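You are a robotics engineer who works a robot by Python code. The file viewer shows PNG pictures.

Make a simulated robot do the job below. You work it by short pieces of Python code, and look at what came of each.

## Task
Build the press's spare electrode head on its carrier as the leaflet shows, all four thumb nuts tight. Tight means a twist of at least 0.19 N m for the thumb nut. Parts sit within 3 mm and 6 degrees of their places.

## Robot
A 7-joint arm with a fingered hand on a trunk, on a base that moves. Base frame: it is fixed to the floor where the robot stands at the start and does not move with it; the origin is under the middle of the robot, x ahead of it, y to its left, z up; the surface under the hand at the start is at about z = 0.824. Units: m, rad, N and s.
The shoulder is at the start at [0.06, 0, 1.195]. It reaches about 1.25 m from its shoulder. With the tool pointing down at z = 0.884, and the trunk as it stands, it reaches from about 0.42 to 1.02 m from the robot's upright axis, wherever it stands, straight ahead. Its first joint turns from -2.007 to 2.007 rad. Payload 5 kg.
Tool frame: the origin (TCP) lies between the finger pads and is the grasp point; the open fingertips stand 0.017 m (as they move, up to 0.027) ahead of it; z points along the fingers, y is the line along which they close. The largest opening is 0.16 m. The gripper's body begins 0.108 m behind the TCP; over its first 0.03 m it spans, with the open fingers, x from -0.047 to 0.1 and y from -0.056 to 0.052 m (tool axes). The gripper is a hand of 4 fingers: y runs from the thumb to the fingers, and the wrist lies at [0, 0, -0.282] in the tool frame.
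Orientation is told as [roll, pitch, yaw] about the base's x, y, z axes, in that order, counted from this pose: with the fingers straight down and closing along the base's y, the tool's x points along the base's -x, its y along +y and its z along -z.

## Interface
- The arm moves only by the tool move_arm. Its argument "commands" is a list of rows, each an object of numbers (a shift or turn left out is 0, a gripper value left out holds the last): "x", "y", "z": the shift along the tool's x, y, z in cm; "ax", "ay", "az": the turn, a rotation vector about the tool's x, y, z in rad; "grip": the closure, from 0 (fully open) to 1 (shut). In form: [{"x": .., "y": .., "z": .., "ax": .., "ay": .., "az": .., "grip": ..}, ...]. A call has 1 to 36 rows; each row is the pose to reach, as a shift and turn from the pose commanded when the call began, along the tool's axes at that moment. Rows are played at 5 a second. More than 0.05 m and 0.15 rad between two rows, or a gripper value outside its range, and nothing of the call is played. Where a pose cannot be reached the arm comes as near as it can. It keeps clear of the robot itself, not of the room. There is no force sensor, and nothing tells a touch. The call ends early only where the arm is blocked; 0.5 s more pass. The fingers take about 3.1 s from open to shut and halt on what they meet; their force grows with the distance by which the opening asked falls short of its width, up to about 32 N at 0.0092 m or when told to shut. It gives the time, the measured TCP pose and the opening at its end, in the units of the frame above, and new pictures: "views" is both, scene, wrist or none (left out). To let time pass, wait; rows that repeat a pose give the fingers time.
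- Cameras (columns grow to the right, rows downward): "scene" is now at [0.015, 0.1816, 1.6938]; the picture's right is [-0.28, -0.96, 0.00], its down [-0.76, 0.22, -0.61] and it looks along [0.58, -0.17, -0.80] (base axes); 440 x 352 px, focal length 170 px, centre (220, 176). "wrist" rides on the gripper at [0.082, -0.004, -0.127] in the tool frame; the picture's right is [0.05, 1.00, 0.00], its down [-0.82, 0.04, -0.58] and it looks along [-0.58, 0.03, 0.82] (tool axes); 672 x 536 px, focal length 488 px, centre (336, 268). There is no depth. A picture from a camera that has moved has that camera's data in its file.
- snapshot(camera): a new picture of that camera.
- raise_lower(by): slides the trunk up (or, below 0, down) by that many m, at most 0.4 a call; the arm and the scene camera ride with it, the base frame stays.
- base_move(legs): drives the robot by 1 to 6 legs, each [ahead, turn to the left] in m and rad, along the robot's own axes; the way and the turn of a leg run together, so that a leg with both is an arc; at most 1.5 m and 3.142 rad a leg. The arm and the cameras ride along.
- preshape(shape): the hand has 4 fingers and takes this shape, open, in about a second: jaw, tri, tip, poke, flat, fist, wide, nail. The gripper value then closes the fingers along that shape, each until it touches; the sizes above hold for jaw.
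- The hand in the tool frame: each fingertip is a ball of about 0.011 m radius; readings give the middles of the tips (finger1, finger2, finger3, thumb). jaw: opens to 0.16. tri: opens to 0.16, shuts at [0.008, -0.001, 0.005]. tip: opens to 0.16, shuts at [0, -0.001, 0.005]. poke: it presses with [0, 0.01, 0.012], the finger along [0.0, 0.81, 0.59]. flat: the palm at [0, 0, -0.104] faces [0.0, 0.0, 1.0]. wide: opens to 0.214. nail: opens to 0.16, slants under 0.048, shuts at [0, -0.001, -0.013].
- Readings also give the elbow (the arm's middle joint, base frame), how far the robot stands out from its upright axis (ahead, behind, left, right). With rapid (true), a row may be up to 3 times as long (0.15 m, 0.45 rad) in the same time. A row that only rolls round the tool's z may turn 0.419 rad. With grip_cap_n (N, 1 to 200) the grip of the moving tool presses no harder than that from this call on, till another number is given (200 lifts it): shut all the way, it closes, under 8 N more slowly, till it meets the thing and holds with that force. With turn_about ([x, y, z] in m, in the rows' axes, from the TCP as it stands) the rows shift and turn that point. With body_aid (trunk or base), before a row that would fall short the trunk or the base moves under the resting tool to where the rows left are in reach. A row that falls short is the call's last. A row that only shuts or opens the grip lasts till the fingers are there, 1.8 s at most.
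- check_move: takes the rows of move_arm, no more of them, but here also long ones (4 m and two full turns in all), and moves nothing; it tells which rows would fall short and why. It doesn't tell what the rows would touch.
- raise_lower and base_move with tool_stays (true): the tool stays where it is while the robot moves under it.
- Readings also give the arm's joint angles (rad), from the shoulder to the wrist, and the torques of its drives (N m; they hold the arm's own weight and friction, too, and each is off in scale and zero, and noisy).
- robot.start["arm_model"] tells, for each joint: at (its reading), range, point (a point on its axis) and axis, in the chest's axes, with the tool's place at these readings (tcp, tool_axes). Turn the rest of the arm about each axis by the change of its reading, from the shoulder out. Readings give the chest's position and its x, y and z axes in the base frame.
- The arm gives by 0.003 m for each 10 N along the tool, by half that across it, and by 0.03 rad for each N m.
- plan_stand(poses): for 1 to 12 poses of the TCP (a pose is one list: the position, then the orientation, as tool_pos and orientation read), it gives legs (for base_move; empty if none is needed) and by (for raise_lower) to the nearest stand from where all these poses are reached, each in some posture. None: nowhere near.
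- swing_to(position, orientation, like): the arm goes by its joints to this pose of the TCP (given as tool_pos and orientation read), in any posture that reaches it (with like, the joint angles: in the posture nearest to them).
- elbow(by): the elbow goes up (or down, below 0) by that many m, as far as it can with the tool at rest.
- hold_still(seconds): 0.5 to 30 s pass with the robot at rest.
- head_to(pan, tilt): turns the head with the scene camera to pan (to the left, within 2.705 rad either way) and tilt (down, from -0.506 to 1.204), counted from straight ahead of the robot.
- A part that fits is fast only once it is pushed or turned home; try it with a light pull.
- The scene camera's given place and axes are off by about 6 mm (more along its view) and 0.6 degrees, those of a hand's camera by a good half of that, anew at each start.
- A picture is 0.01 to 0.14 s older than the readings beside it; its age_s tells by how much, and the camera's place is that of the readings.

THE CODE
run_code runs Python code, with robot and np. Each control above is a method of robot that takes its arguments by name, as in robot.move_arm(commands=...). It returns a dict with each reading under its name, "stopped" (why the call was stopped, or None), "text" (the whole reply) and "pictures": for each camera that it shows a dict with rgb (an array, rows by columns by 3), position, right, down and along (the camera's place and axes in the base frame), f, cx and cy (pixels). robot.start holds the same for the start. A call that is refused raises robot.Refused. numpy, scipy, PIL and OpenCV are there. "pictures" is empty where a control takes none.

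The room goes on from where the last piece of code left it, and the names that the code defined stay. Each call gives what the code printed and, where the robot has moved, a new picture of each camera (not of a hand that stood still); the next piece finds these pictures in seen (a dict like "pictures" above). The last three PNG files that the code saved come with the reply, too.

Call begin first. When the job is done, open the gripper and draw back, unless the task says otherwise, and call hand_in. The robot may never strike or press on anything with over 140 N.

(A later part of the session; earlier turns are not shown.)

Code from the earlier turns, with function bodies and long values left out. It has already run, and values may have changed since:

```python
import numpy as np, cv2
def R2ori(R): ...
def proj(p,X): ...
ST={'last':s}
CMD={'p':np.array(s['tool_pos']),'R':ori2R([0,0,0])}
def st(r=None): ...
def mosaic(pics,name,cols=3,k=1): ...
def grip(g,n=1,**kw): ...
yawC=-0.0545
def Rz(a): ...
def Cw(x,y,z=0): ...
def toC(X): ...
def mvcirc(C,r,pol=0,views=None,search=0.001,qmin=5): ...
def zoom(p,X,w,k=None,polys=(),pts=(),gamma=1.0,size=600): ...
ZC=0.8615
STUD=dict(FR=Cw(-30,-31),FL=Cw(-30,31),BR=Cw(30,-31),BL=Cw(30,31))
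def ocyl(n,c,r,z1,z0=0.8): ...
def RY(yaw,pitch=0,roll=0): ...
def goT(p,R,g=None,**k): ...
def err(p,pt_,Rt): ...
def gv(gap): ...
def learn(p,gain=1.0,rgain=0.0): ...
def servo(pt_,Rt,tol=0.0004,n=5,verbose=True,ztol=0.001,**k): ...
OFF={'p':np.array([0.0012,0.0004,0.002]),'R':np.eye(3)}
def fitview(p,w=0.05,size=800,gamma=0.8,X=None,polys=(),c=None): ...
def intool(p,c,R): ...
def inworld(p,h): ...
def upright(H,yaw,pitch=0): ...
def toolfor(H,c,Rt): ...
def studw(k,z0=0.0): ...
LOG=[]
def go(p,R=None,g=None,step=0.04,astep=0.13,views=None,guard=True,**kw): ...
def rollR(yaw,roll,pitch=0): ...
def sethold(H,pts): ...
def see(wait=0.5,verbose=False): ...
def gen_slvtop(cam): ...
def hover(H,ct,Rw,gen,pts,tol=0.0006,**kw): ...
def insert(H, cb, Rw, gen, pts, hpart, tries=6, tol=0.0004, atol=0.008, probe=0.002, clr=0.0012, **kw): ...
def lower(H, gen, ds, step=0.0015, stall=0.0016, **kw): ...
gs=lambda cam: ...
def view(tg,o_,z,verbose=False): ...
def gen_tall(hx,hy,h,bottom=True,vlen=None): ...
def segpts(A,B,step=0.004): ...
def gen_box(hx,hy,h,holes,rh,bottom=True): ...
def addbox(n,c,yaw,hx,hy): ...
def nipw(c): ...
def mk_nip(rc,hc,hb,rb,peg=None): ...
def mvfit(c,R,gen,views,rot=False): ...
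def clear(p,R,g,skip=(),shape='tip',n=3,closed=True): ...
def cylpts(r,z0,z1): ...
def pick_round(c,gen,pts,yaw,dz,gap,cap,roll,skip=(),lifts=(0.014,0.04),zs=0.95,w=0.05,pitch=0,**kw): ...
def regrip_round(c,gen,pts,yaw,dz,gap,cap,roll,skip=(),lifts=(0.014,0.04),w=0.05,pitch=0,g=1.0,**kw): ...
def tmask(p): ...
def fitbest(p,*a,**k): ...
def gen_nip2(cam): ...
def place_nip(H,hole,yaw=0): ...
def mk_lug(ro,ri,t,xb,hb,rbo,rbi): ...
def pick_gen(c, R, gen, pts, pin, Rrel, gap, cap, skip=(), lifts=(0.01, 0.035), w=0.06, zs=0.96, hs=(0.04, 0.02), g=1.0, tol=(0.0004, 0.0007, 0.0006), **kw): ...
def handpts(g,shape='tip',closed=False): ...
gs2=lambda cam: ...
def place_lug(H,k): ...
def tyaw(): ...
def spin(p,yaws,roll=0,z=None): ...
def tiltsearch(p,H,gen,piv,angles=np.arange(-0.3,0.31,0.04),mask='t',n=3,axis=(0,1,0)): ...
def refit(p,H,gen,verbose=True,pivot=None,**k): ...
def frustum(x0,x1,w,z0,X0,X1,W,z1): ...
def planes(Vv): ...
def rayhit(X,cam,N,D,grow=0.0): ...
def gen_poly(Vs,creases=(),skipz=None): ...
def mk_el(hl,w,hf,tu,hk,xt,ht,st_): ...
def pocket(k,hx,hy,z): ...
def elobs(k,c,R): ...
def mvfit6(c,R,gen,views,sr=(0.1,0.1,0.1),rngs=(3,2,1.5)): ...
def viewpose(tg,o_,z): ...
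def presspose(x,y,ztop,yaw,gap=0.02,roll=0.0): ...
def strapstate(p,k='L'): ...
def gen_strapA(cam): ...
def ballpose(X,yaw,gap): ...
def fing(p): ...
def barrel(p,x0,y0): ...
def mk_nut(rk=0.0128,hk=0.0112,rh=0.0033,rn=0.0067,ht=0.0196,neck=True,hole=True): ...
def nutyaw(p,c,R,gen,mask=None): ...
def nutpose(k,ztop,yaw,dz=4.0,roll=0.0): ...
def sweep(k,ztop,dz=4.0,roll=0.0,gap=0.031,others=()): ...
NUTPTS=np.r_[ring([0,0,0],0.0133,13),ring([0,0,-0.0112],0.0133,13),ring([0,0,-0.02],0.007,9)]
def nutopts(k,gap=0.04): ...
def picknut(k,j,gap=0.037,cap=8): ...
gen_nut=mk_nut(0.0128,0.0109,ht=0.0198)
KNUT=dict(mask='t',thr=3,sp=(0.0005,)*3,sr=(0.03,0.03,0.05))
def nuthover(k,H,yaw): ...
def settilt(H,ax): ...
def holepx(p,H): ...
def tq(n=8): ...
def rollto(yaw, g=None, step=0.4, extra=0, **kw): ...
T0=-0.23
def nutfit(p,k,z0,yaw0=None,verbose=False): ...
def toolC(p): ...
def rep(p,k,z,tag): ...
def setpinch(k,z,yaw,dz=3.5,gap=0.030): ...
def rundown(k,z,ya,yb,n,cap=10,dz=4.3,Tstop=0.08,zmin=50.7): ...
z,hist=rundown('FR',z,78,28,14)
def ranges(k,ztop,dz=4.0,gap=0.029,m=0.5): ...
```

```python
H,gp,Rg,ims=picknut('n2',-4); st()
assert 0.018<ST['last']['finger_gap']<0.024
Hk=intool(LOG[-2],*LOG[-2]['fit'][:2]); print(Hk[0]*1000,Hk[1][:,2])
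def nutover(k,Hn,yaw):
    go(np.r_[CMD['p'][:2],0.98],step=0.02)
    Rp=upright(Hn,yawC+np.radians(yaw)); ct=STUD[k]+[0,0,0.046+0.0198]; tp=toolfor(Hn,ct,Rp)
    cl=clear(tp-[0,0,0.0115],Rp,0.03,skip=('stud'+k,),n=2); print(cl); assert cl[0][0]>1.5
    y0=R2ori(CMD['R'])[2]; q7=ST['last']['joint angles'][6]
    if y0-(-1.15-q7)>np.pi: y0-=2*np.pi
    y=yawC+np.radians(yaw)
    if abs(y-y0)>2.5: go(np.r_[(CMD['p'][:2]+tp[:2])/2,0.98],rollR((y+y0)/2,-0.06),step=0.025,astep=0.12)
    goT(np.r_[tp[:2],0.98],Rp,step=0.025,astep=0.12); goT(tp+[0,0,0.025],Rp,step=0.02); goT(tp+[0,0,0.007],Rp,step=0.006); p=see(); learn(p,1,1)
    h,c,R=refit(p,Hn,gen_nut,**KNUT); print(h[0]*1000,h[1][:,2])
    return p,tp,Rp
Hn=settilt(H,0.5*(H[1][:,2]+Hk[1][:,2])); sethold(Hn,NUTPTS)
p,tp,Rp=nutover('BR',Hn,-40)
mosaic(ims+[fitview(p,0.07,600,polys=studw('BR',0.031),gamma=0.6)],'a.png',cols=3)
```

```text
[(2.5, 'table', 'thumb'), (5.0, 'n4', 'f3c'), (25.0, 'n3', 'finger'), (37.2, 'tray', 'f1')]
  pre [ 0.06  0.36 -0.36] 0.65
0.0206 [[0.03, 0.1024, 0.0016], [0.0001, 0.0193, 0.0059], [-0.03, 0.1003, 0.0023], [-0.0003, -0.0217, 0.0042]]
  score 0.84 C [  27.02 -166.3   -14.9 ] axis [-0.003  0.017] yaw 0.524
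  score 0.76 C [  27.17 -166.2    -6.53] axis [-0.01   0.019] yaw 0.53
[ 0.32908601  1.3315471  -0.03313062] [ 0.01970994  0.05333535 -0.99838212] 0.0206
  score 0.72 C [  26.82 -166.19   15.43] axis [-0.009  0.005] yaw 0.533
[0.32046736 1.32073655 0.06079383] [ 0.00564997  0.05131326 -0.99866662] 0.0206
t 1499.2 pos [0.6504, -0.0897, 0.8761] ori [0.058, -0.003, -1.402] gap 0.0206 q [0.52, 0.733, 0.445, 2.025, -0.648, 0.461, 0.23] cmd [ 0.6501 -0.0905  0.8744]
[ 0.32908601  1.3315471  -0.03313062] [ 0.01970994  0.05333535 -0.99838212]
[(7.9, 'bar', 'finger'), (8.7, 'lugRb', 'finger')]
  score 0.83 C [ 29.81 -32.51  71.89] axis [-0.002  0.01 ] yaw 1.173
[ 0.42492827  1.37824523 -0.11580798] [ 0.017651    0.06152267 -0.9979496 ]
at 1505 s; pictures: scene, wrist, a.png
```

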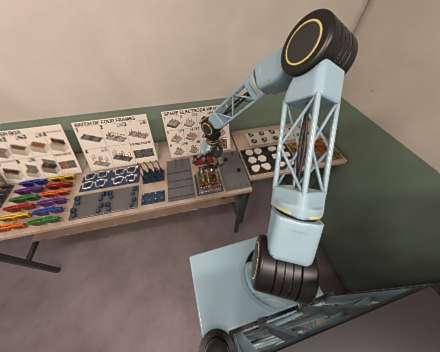

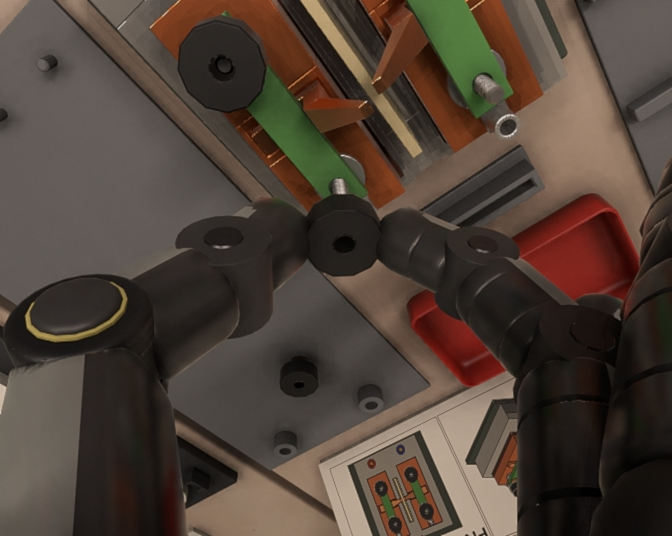

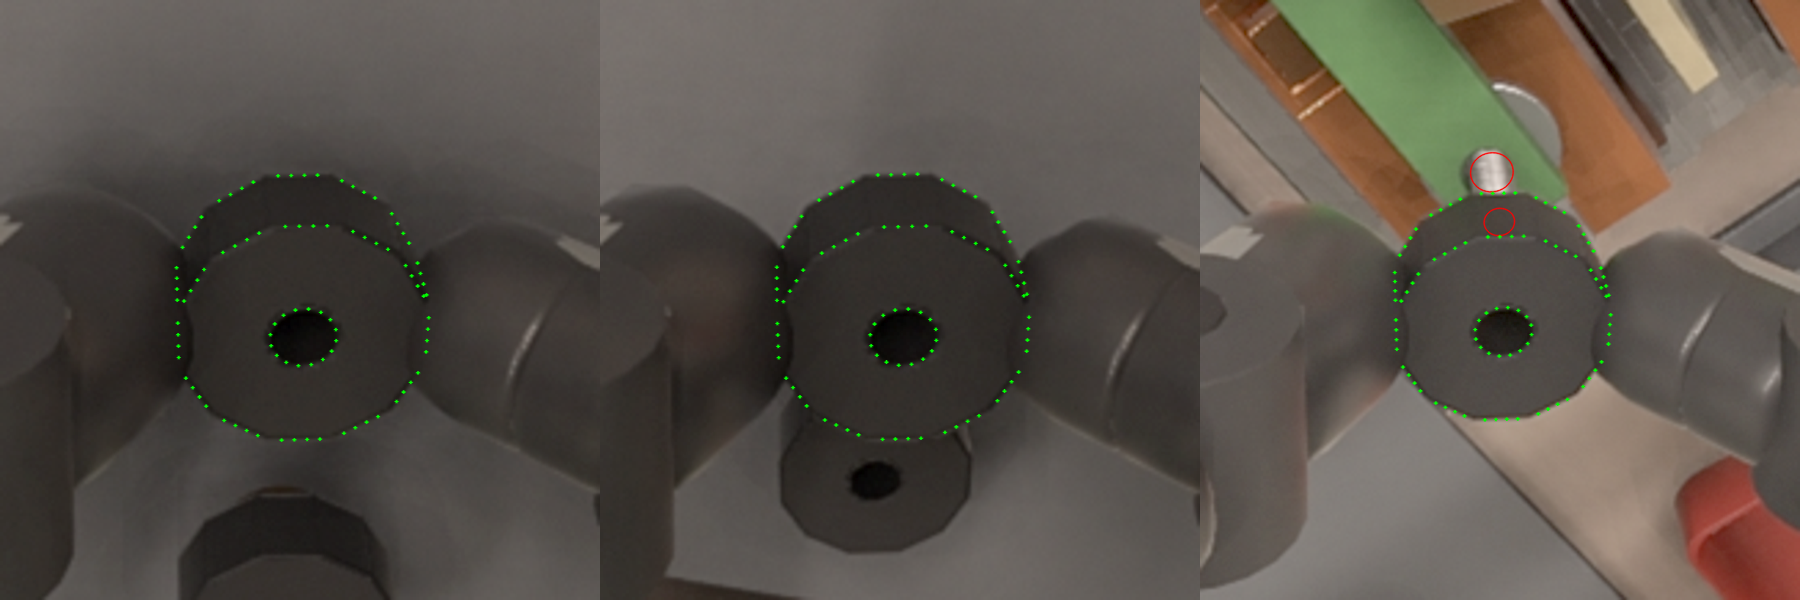

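```python
def nutdown(k,Hn,tp,Rp):
    p=servo(tp+[0,0,0.0017],Rp,tol=0.0004,step=0.002,n=7); b=CMD['p'].copy(); h0=holepx(p,Hn); ims=[]; t0=p['pt'].copy()
    for d in (0.002,0.0035,0.005,0.007,0.009,0.0105,0.012,0.0132):
        go(b-[0,0,d],step=0.001); p=see(); c,R=inworld(p,Hn); nb=toC(c-R[:,2]*0.0198); hp=holepx(p,Hn)-h0; lag=(p['pt'][2]-t0[2]+d)*1000
        h,c2,R2=refit(p,Hn,gen_nut,verbose=False,**KNUT); print(d,'neck',nb.round(2),'fit top',toC(c2).round(2),R2[:2,2].round(3),'hole px',hp.round(2),'lag',round(lag,2)); ims.append(fitview(p,0.06,480,gamma=0.6))
        if np.abs(hp).max()>1.8 or lag>2.0 or nb[2]<35.4: break
    mosaic(ims[-4:],'a.png',cols=4); return nb[2]
zb=nutdown('BR',Hn,tp,Rp)
if zb<37.5:
    grip(gv(0.030),3); sethold(None,None); p=see(); nutfit(p,'BR',np.arange(51,58,0.7),verbose=True); mosaic([fitview(p,0.06,640,gamma=0.6)],'b.png',cols=1)
```

```text
servo 0 [-0.12  0.92  0.05] [-1.5 -3.3 -1.6] sd [0.06 0.06 0.07]
 servo 1 [-0.17  0.93  0.09] [-1.  -3.7 -1.5] sd [0.07 0.06 0.07]
 servo 2 [-0.52 -0.12 -0.07] [ 0.2 -4.7 -1.5] sd [0.07 0.06 0.07]
 servo 3 [ 1.63 -3.01 -1.13] [-0.6 -4.4  2.1] sd [0.1  0.06 0.11]
 servo 4 [-0.71  2.41  1.77] [ 0.2 -3.9 -0.8] sd [0.07 0.06 0.07]
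 servo 5 [0.18 0.88 0.06] [-0.5 -3.6 -1. ] sd [0.07 0.06 0.07]
 servo 6 [-0.08 -0.12 -0.09] [ 0.  -3.8 -1.2] sd [0.09 0.06 0.1 ]
0.002 neck [ 29.74 -31.98  45.93] fit top [ 29.66 -31.9   65.84] [-0.002  0.01 ] hole px [0.01 0.01] lag 0.32
0.0035 neck [ 29.67 -31.74  44.56] fit top [ 29.72 -31.67  64.37] [-0.003  0.005] hole px [0.17 0.17] lag 0.45
0.005 neck [ 29.81 -31.69  43.33] fit top [ 29.84 -31.63  63.11] [0.002 0.004] hole px [0.21 0.1 ] lag 0.72
0.007 neck [ 29.14 -31.12  40.67] fit top [ 29.06 -30.96  60.53] [-0.04   0.025] hole px [ 0.17 -0.24] lag 0.06
0.009 neck [ 29.   -31.74  39.81] fit top [ 29.06 -31.54  59.63] [-0.032  0.02 ] hole px [ 0.67 -0.02] lag 1.19
0.0105 neck [ 29.47 -31.55  38.16] fit top [ 29.53 -31.41  57.97] [-0.024  0.017] hole px [ 0.28 -0.03] lag 1.05
0.012 neck [ 29.29 -31.37  35.8 ] fit top [ 29.39 -31.    55.7 ] [-0.035  0.028] hole px [1.14 0.01] lag 0.19
0.0132 neck [ 29.81 -31.12  34.7 ] fit top [ 30.12 -30.84  54.56] [-0.017  0.014] hole px [1.07 0.46] lag 0.29
  nut BR top [ 29.98 -30.84  54.83] axis [-0.006  0.018] phase 6.2 score 0.78
at 1524 s; pictures: scene, wrist, a.png, b.png
```

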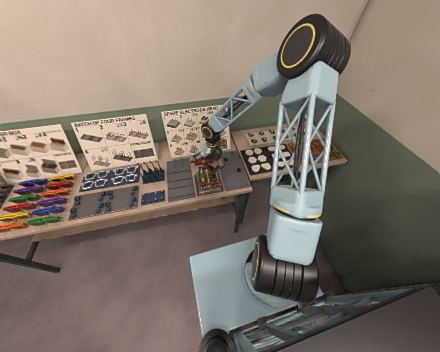

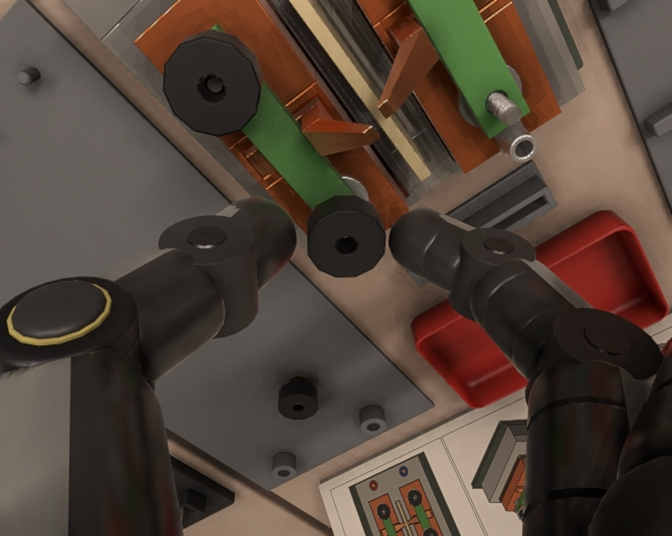

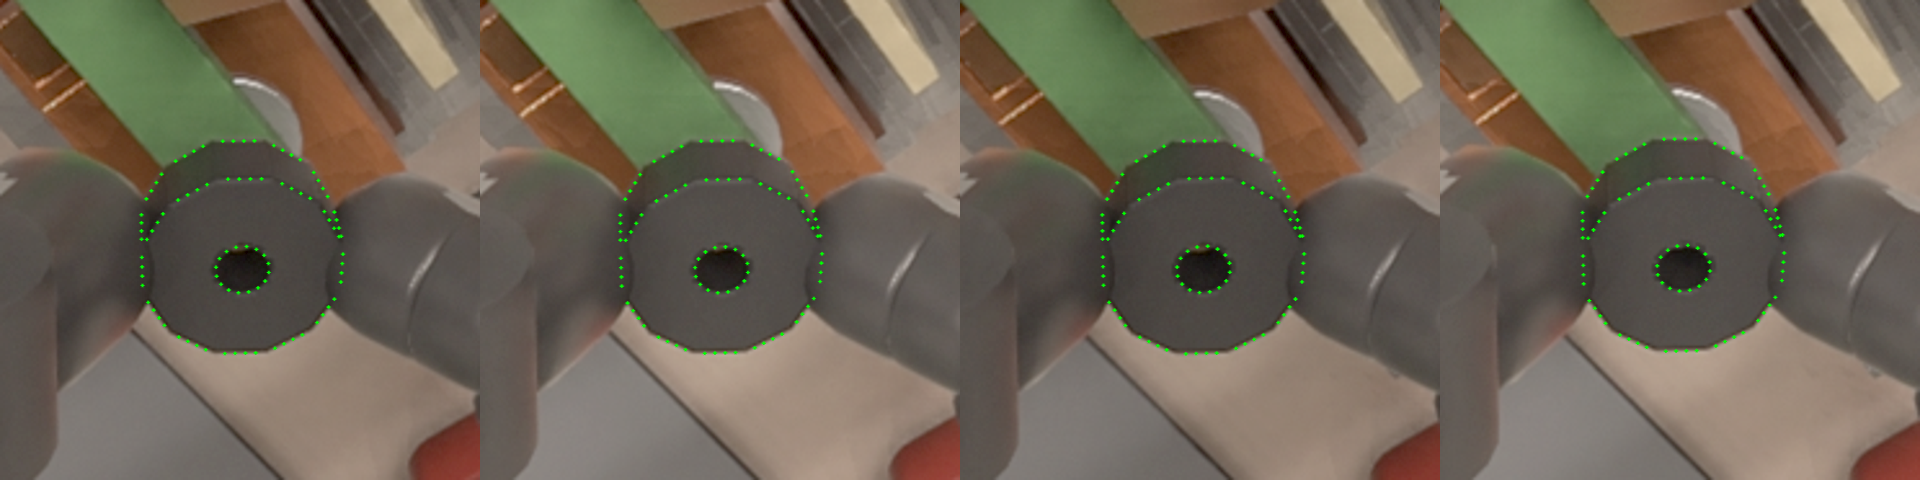

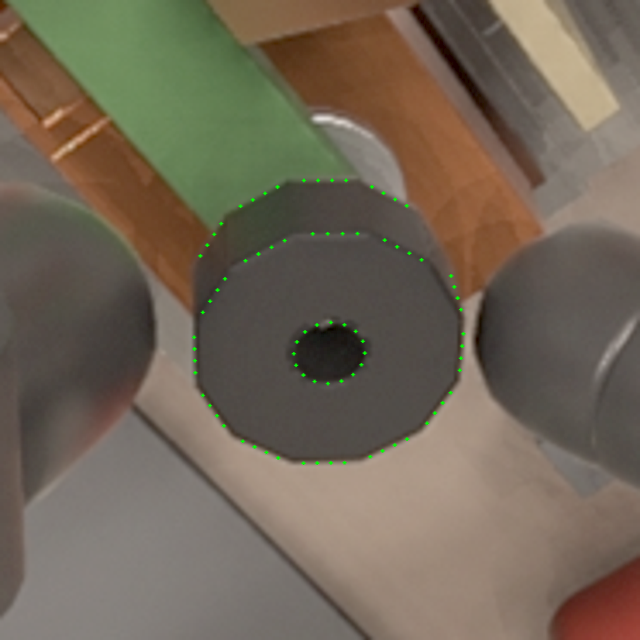

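```python
def servo2(t,R_,n=4,tol=0.0006,ztol=0.0008):
    for i in range(n):
        goT(t,R_,step=0.004); p=see(); e,a=err(p,t,R_)
        if np.abs(e[:2]).max()<tol and abs(e[2])<ztol: break
        if np.abs(e).max()>0.002: print('   big error',(e*1000).round(1))
        OFF['p']=OFF['p']+np.clip(0.6*e,-0.0007,0.0007)
    return p
def setpinch(k,z,yaw,dz=3.5,gap=0.029,yb=None):
    for y in ([yaw] if yb is None else [yb,yaw]):
        t,R_=nutpose(k,z,np.radians(y),dz=dz); cl=clear(t,R_,gap,skip=('stud'+k,'nut'+k),n=1,closed=False)[0]; assert cl[0]>0.3,(y,cl)
    ST['yaw']=np.radians(yaw); return servo2(t,R_)
def rundown(k,z,ya,yb,n,cap=10,dz=4.3,Tstop=0.08,zmin=50.8,gap=0.0295):
    hist=[]
    for i in range(n):
        p=ST['pic']; tc=toC(p['pt']); want=toC(nutpose(k,max(z,zmin),0,dz=dz)[0])
        if i==0 or abs(tc[2]-want[2])>0.9 or np.hypot(*(tc-want)[:2])>0.9: p=setpinch(k,max(z,zmin),ya,dz=dz,yb=yb)
        grip(gv(0.010),2,grip_cap_n=cap); p=see(); c0,ph0,s0=nutfit(p,k,np.arange(z-1.5,z+1.6,0.75)); r0=(ph0-toolC(p)[1])%30; Ta=p['rd']['joint torques'][6]-T0
        rollto(np.radians(yb),step=0.3); p=see(); c,ph,s=nutfit(p,k,np.arange(z-1.5,z+1.6,0.75)); tc,ty=toolC(p); slip=((ph-ty)%30-r0+10)%30-10
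        T=np.mean([p['rd']['joint torques'][6]]+list(tq(1)))-T0
        if abs(T)>Tstop*0.6: T=np.mean(list(tq(4))+[T+T0]*2)-T0
        if s>0.5 and s0>0.4: z=0.6*(z-(ya-yb)/360)+0.2*(c[2]+c0[2])
        else: z-=(ya-yb)/360
        print('%2d z %.1f/%.1f est %.1f ph %4.1f->%4.1f slip %5.1f sc %.2f/%.2f tool %s gap %.1f T %.2f>%.2f'%(i,c0[2],c[2],z,ph0,ph,slip,s0,s,tc.round(1),p['gap']*1000,Ta,T)); hist.append(p)
        grip(gv(gap),2); rollto(np.radians(ya)); see()
        if abs(T)>Tstop: break
    return z,hist
z,hist=rundown('BR',54.8,-22,-66,12,dz=3.7)
mosaic([fitview(q,0.09,600,gamma=0.6) for q in (hist[0],hist[len(hist)//2],hist[-1])],'a.png',cols=3)
```

```text
0 z 54.5/54.6 est 54.6 ph  7.5->25.7 slip   2.4 sc 0.87/0.79 tool [ 30.1 -31.1  56.2] gap 21.5 T -0.01>-0.01
 1 z 54.3/54.5 est 54.5 ph 25.6->16.5 slip   5.1 sc 0.88/0.82 tool [ 30.  -31.1  56.4] gap 19.6 T -0.02>0.05
 2 z 54.3/54.3 est 54.3 ph 17.9-> 7.3 slip   3.3 sc 0.84/0.81 tool [ 29.7 -30.9  55.8] gap 21.3 T -0.03>-0.04
 3 z 54.2/54.4 est 54.2 ph  7.0->25.3 slip   2.4 sc 0.89/0.80 tool [ 29.9 -31.   55.8] gap 21.6 T -0.05>0.00
 4 z 54.1/54.1 est 54.1 ph 25.7->13.4 slip   1.3 sc 0.91/0.83 tool [ 30.2 -31.2  56. ] gap 20.9 T -0.01>-0.00
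 5 z 54.1/54.0 est 54.0 ph 14.1-> 0.8 slip   1.0 sc 0.88/0.85 tool [ 30.  -31.1  55.7] gap 19.7 T -0.05>-0.01
 6 z 53.9/53.8 est 53.9 ph  1.2->18.0 slip   0.7 sc 0.88/0.80 tool [ 30.3 -31.   55.6] gap 20.7 T -0.01>0.00
 7 z 53.7/53.7 est 53.7 ph 17.9-> 4.6 slip   0.9 sc 0.85/0.82 tool [ 29.6 -31.2  55.1] gap 19.5 T -0.02>-0.02
 8 z 53.6/53.7 est 53.6 ph  3.7->19.3 slip  -0.2 sc 0.87/0.76 tool [ 29.6 -31.3  55. ] gap 19.0 T 0.03>0.00
 9 z 53.5/53.5 est 53.5 ph 19.6-> 6.1 slip   0.8 sc 0.88/0.82 tool [ 29.5 -31.1  55.1] gap 17.9 T 0.03>0.02
10 z 53.3/53.4 est 53.4 ph  5.3->20.4 slip  -0.6 sc 0.86/0.81 tool [ 29.5 -30.2  54.3] gap 18.4 T 0.00>-0.01
11 z 53.2/53.3 est 53.2 ph 21.0-> 6.5 slip  -0.6 sc 0.86/0.82 tool [ 29.3 -30.8  54.9] gap 19.4 T 0.02>-0.01
at 1623 s; pictures: scene, wrist, a.png
```

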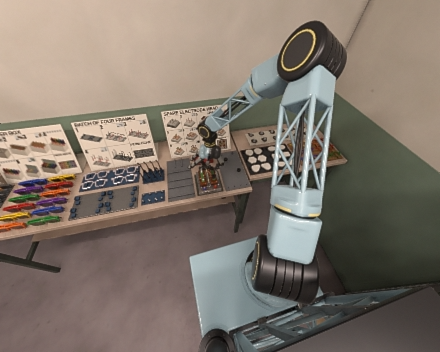

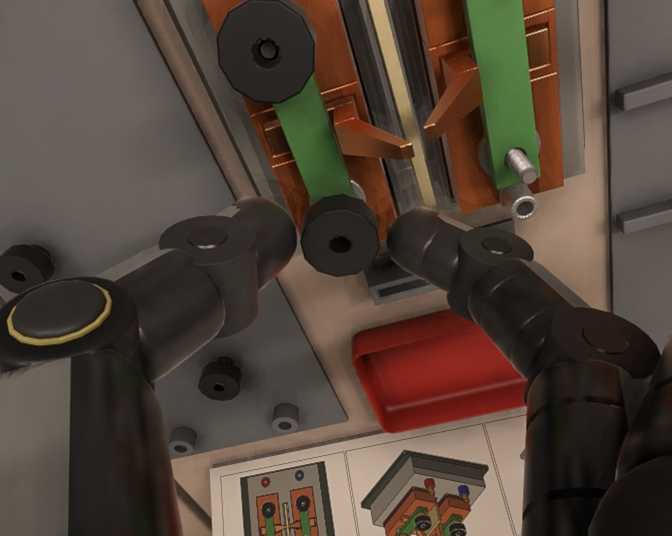

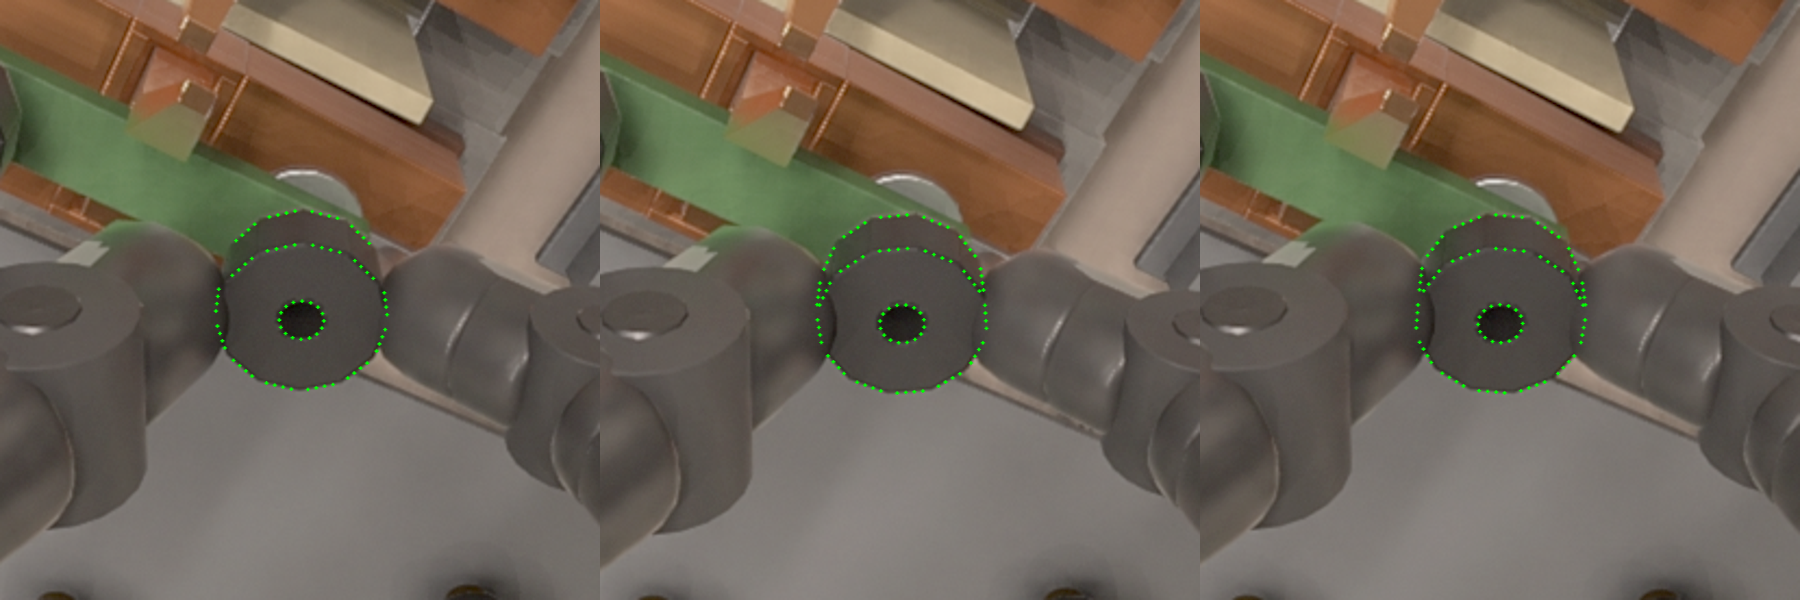

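```python
z,hist=rundown('BR',z,-23,-60,12,dz=3.7)
z,hist=rundown('BR',z,-26,-54,8,dz=3.7)
mosaic([fitview(q,0.09,600,gamma=0.6) for q in (hist[0],hist[len(hist)//2],hist[-1])],'a.png',cols=3)
```

```text
0 z 53.2/53.1 est 53.1 ph  6.0->29.0 slip  -0.1 sc 0.88/0.81 tool [ 30.  -30.7  54.9] gap 19.1 T 0.03>-0.02
 1 z 53.0/53.1 est 53.0 ph 27.2->19.2 slip  -0.6 sc 0.89/0.80 tool [ 29.7 -31.1  54.6] gap 19.3 T 0.02>0.01
 2 z 53.0/53.1 est 53.0 ph 19.2->11.2 slip  -0.9 sc 0.85/0.80 tool [ 30.  -31.6  54.7] gap 19.8 T 0.05>-0.05
 3 z 52.8/52.9 est 52.9 ph 11.7->17.2 slip  12.4 sc 0.84/0.78 tool [ 29.8 -30.3  54.2] gap 19.8 T -0.04>-0.02
 4 z 52.8/52.7 est 52.8 ph 17.5-> 9.9 slip  -0.4 sc 0.89/0.88 tool [ 29.8 -30.7  54.2] gap 19.7 T -0.02>-0.01
 5 z 52.6/52.8 est 52.7 ph  8.5-> 1.5 slip  -0.2 sc 0.83/0.78 tool [ 30.  -31.7  54. ] gap 20.3 T 0.00>-0.04
 6 z 52.5/51.7 est 52.4 ph  1.3->23.9 slip  -0.8 sc 0.90/0.80 tool [ 29.4 -31.5  52.8] gap 20.5 T 0.03>-0.01
 7 z 52.5/52.7 est 52.4 ph 23.8->20.9 slip   4.4 sc 0.86/0.80 tool [ 29.7 -31.6  53.6] gap 20.0 T -0.02>0.05
 8 z 52.3/52.3 est 52.3 ph 21.7->17.3 slip   2.4 sc 0.89/0.81 tool [ 29.6 -31.2  52.8] gap 19.6 T -0.02>-0.03
 9 z 52.3/52.4 est 52.3 ph 16.7-> 9.7 slip   0.2 sc 0.89/0.85 tool [ 30.  -30.9  53.6] gap 20.9 T 0.00>0.02
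10 z 52.1/52.2 est 52.2 ph  8.8-> 1.2 slip  -0.2 sc 0.85/0.82 tool [ 29.8 -31.1  53.3] gap 20.9 T 0.06>0.01
11 z 52.1/52.0 est 52.0 ph  0.4->23.1 slip  -0.4 sc 0.91/0.81 tool [ 29.4 -30.5  52.9] gap 20.6 T 0.03>-0.04
 0 z 52.2/52.0 est 52.0 ph 22.3->29.6 slip   5.1 sc 0.91/0.80 tool [ 29.6 -30.9  52.5] gap 21.3 T 0.01>0.01
 1 z 52.0/51.7 est 51.9 ph 29.5-> 1.9 slip   0.6 sc 0.87/0.78 tool [ 29.3 -30.5  52.5] gap 18.8 T 0.01>0.02
 2 z 51.9/52.0 est 51.9 ph  1.9-> 4.0 slip   0.0 sc 0.90/0.83 tool [ 29.6 -30.8  53. ] gap 21.2 T 0.06>-0.02
 3 z 51.8/51.8 est 51.8 ph  4.4-> 8.2 slip   1.7 sc 0.88/0.82 tool [ 29.6 -31.4  52.9] gap 19.8 T -0.04>-0.02
 4 z 51.6/51.6 est 51.7 ph  7.7-> 8.9 slip  -1.0 sc 0.84/0.81 tool [ 29.6 -30.9  52.5] gap 19.8 T 0.04>-0.02
 5 z 51.7/51.7 est 51.6 ph  9.7->15.2 slip   3.7 sc 0.85/0.83 tool [ 29.4 -30.9  52.6] gap 21.4 T -0.03>0.00
 6 z 51.6/51.7 est 51.6 ph 15.8->17.0 slip  -0.8 sc 0.90/0.83 tool [ 29.9 -31.2  52.9] gap 20.4 T -0.01>-0.01
 7 z 51.6/51.4 est 51.5 ph 17.9->21.3 slip   1.0 sc 0.86/0.83 tool [ 29.6 -30.8  52.5] gap 20.5 T 0.02>0.01
at 1778 s; pictures: scene, wrist, a.png
```

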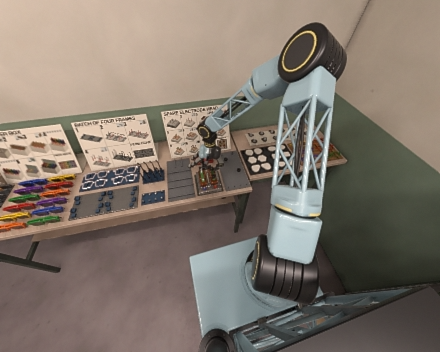

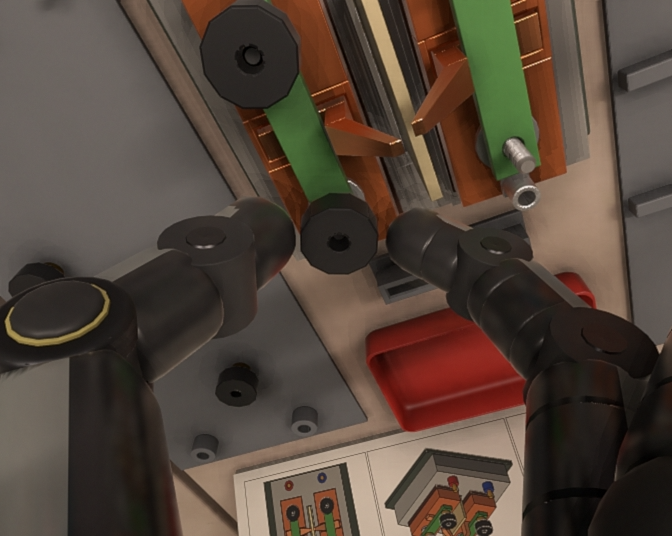

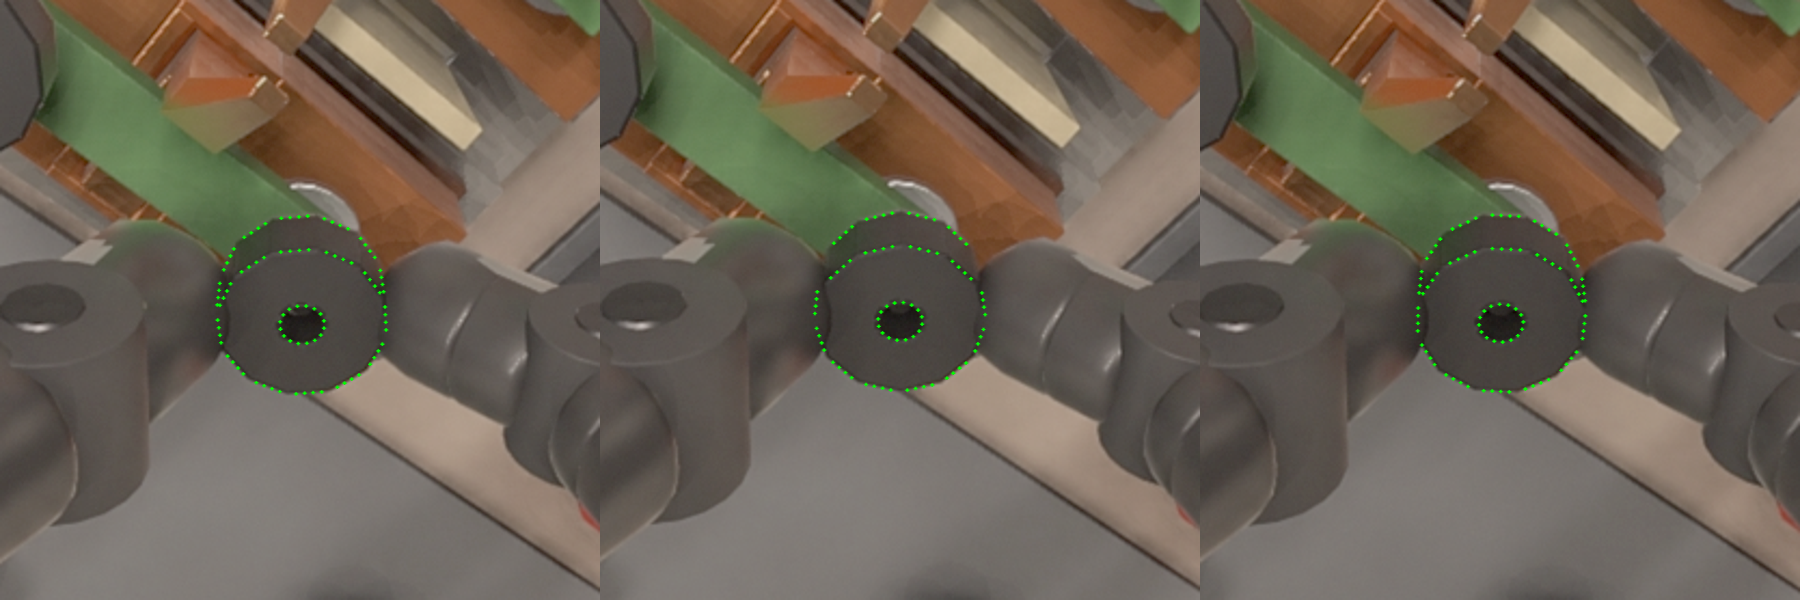

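```python
z,hist=rundown('BR',z,-28,-52,20,dz=3.7)
mosaic([fitview(q,0.09,600,gamma=0.6) for q in (hist[0],hist[len(hist)//2],hist[-1])],'a.png',cols=3)
```

```text
0 z 51.3/51.3 est 51.4 ph 21.2->29.3 slip   2.2 sc 0.84/0.82 tool [ 30.2 -30.7  52.4] gap 20.5 T -0.03>-0.01
   big error [ 0.6 -0.2 -2.1]
   big error [ 0.6 -0.2 -2.1]
 1 z 51.2/51.3 est 51.3 ph 29.0-> 4.6 slip  -0.4 sc 0.90/0.87 tool [ 29.9 -30.7  52.9] gap 21.5 T 0.01>-0.02
 2 z 51.1/51.1 est 51.2 ph  4.9->12.6 slip   1.4 sc 0.85/0.84 tool [ 29.7 -31.4  53. ] gap 18.9 T -0.04>-0.01
 3 z 51.1/51.1 est 51.1 ph 12.8->17.4 slip  -1.5 sc 0.82/0.78 tool [ 30.3 -31.4  52.1] gap 19.8 T 0.03>0.03
 4 z 51.1/51.2 est 51.1 ph 18.3->26.4 slip   2.0 sc 0.86/0.83 tool [ 30.  -31.5  52.2] gap 19.0 T -0.03>-0.00
 5 z 51.1/51.0 est 51.0 ph 24.8-> 1.3 slip   0.6 sc 0.90/0.82 tool [ 29.4 -31.   52.2] gap 20.3 T 0.05>0.01
 6 z 50.9/51.0 est 51.0 ph  1.2->10.4 slip   3.0 sc 0.86/0.83 tool [ 29.9 -30.9  51.3] gap 19.3 T 0.00>0.02
   big error [ 1.1 -0.5 -2.3]
 7 z 50.8/50.8 est 50.9 ph 10.8->19.9 slip   2.8 sc 0.81/0.82 tool [ 29.4 -30.6  51.7] gap 21.6 T 0.03>0.09
at 1849 s; pictures: scene, wrist, a.png
```

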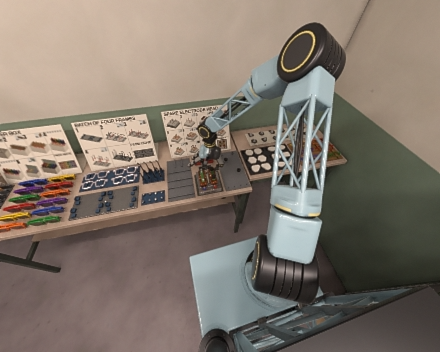

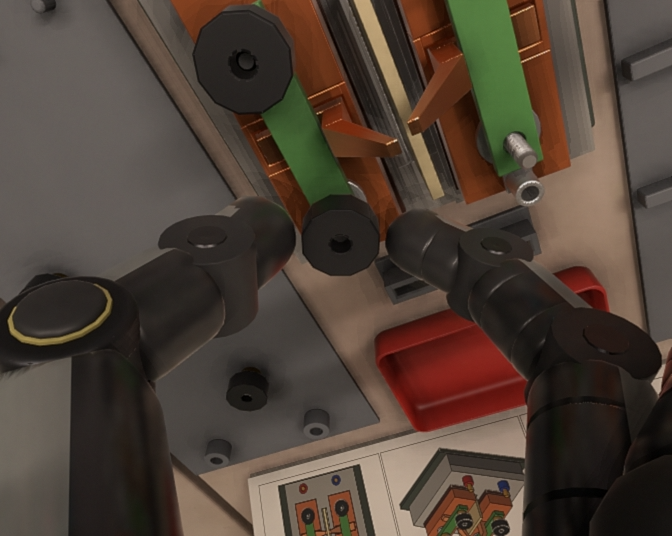

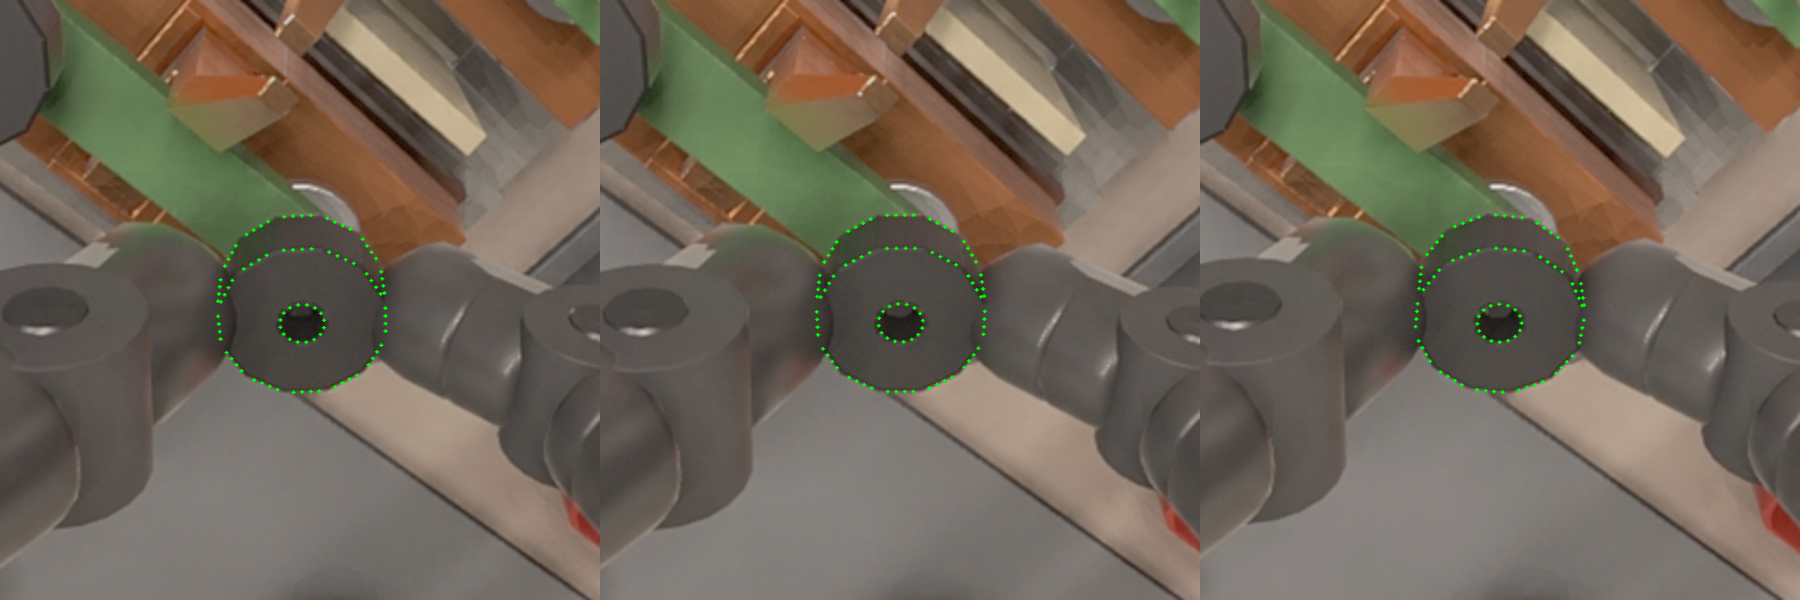

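```python
go(CMD['p']+[0,0,0.025],step=0.006); go(np.r_[CMD['p'][:2],0.975],step=0.02); ocyl('nutBR',STUD['BR'],0.013,ZC+0.051)
grip(gv(0.1),1); q=view(Cw(45,-31,30),[0,0.2,-1.7],0.97); print('barrel R',barrel(q,47,-31.6),'L',barrel(q,46.7,30.8))
mosaic([zoom(q,Cw(35,0,35),0.12,size=900,gamma=0.8)[0]],'b.png',cols=1)
for k in ('n3','n4'): print(k,[o for o in nutopts(k,0.037) if o[2][0]>1])
```

```text
barrel R (array([ 46.61, -33.32,  36.4 ]), np.float64(3.01), array([25.15,  0.34])) L (array([46.39, 30.75, 36.4 ]), np.float64(3.1), array([53.98,  0.35]))
n3 [(-18, -2, (3.1, 'lenses', 'thumb')), (12, -1, (3.1, 'lenses', 'thumb')), (42, 0, (8.1, 'pegsl2', 'f1c')), (72, 1, (5.1, 'pegsl4', 'f1c'))]
n4 [(82, 2, (10.6, 'holdR', 'thumb'))]
at 1855 s; pictures: scene, wrist, b.png
```

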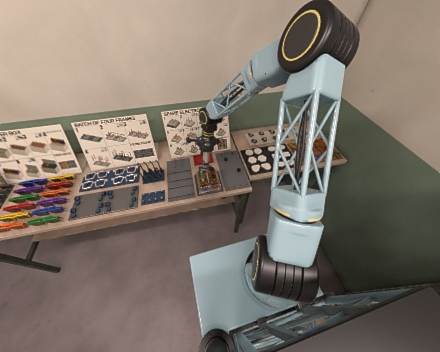

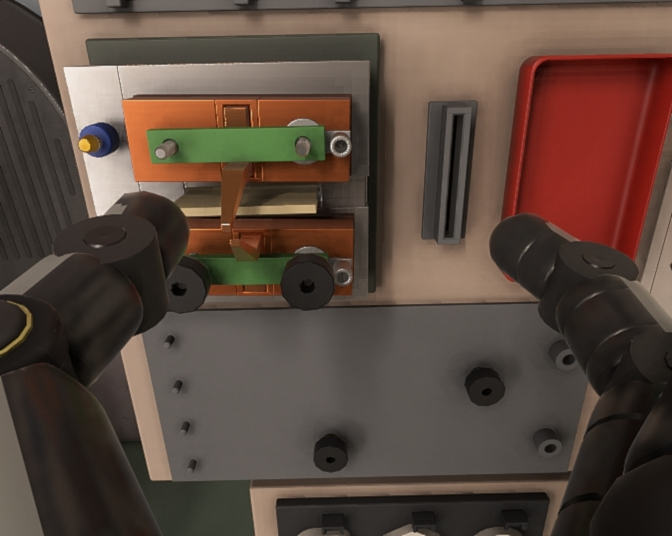

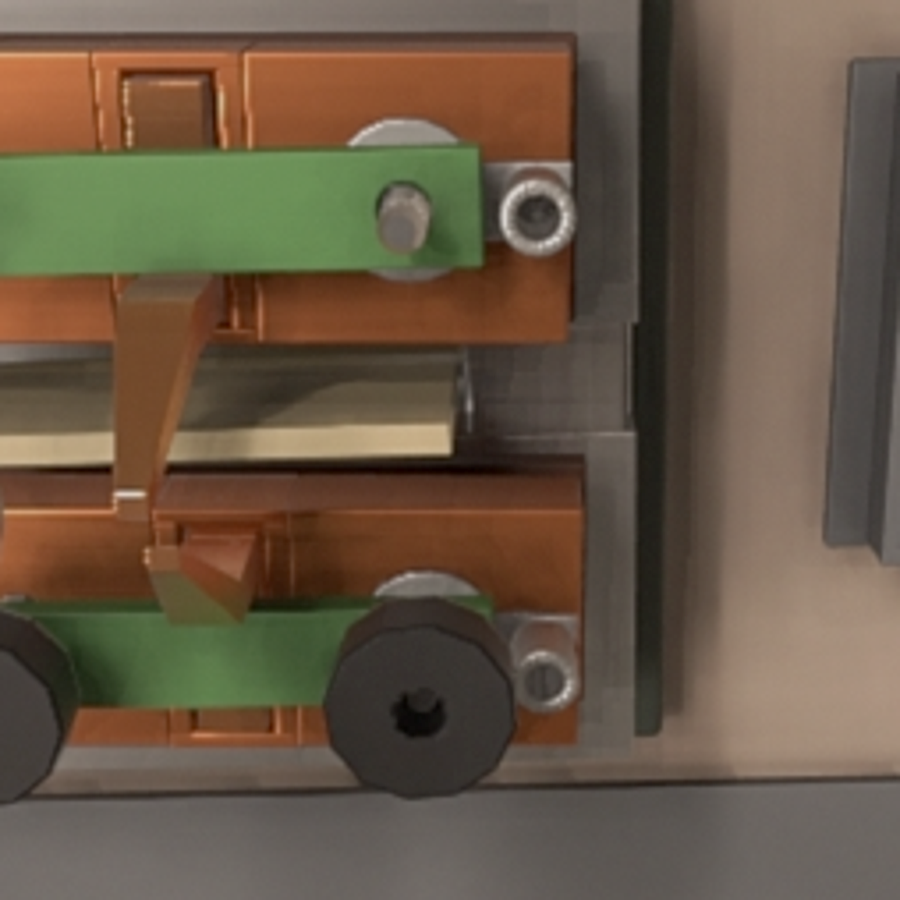

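```python
def gen_lugtab(cam):
    G={}
    for n,s in (('a',-1),('b',1)): G[n]=segpts(np.array([0.011,s*0.005,0]),np.array([0.021,s*0.005,0]),0.001)
    return G
LVW=[q,view(Cw(45,0,30),[0,0.0,-3.1],0.96),view(Cw(45,-31,30),[0,0.3,-3.1],0.96)]
go(np.r_[CMD['p'][:2],0.975]); go(CMD['p'],RY(-1.0)); LVW+=[view(Cw(45,-25,30),[0,0.15,1.4],0.965)]
for y in (-33,31): r_=mvcirc(Cw(46.7,y,36.3),0.0029,1,views=LVW,search=0.002); print('barrel',toC(r_[0]).round(2),r_[1:])
def ortho(p,c,z,w=50,n=600,gamma=0.8):
    g=np.linspace(-w/2,w/2,n); XX,YY=np.meshgrid(g,g); X=np.stack([c[0]-YY,c[1]-XX,0*XX+z],-1).reshape(-1,3)/1e3@Rz(yawC).T+Cw(0,0,0); uv=proj(p,X).reshape(n,n,2).astype(np.float32)-0.5
    im=cv2.remap(p['rgb'],uv[...,0],uv[...,1],cv2.INTER_CUBIC); return np.ascontiguousarray((255*(im/255.)**gamma).astype(np.uint8))
ims=[]
for y in (-31,31):
  for q_ in LVW[0],LVW[2],LVW[3]:
    im=ortho(q_,(38,y),24.3,w=40); k_=600/40
    for s in(-5,5): cv2.line(im,(int(300+s*k_),0),(int(300+s*k_),200),(0,255,0),1)
    cv2.circle(im,(300,int(300+8*k_)),int(10.5*k_),(0,255,0),1); ims.append(im)
mosaic(ims,'a.png',cols=3)
```

```text
barrel [ 46.62 -33.36  36.4 ] (np.float64(0.003012595069253656), 3, np.float64(0.05757661659339419))
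barrel [46.43 30.7  36.21] (np.float64(0.0029459858449137175), 4, np.float64(0.12430579709121048))
at 1869 s; pictures: scene, wrist, a.png
```

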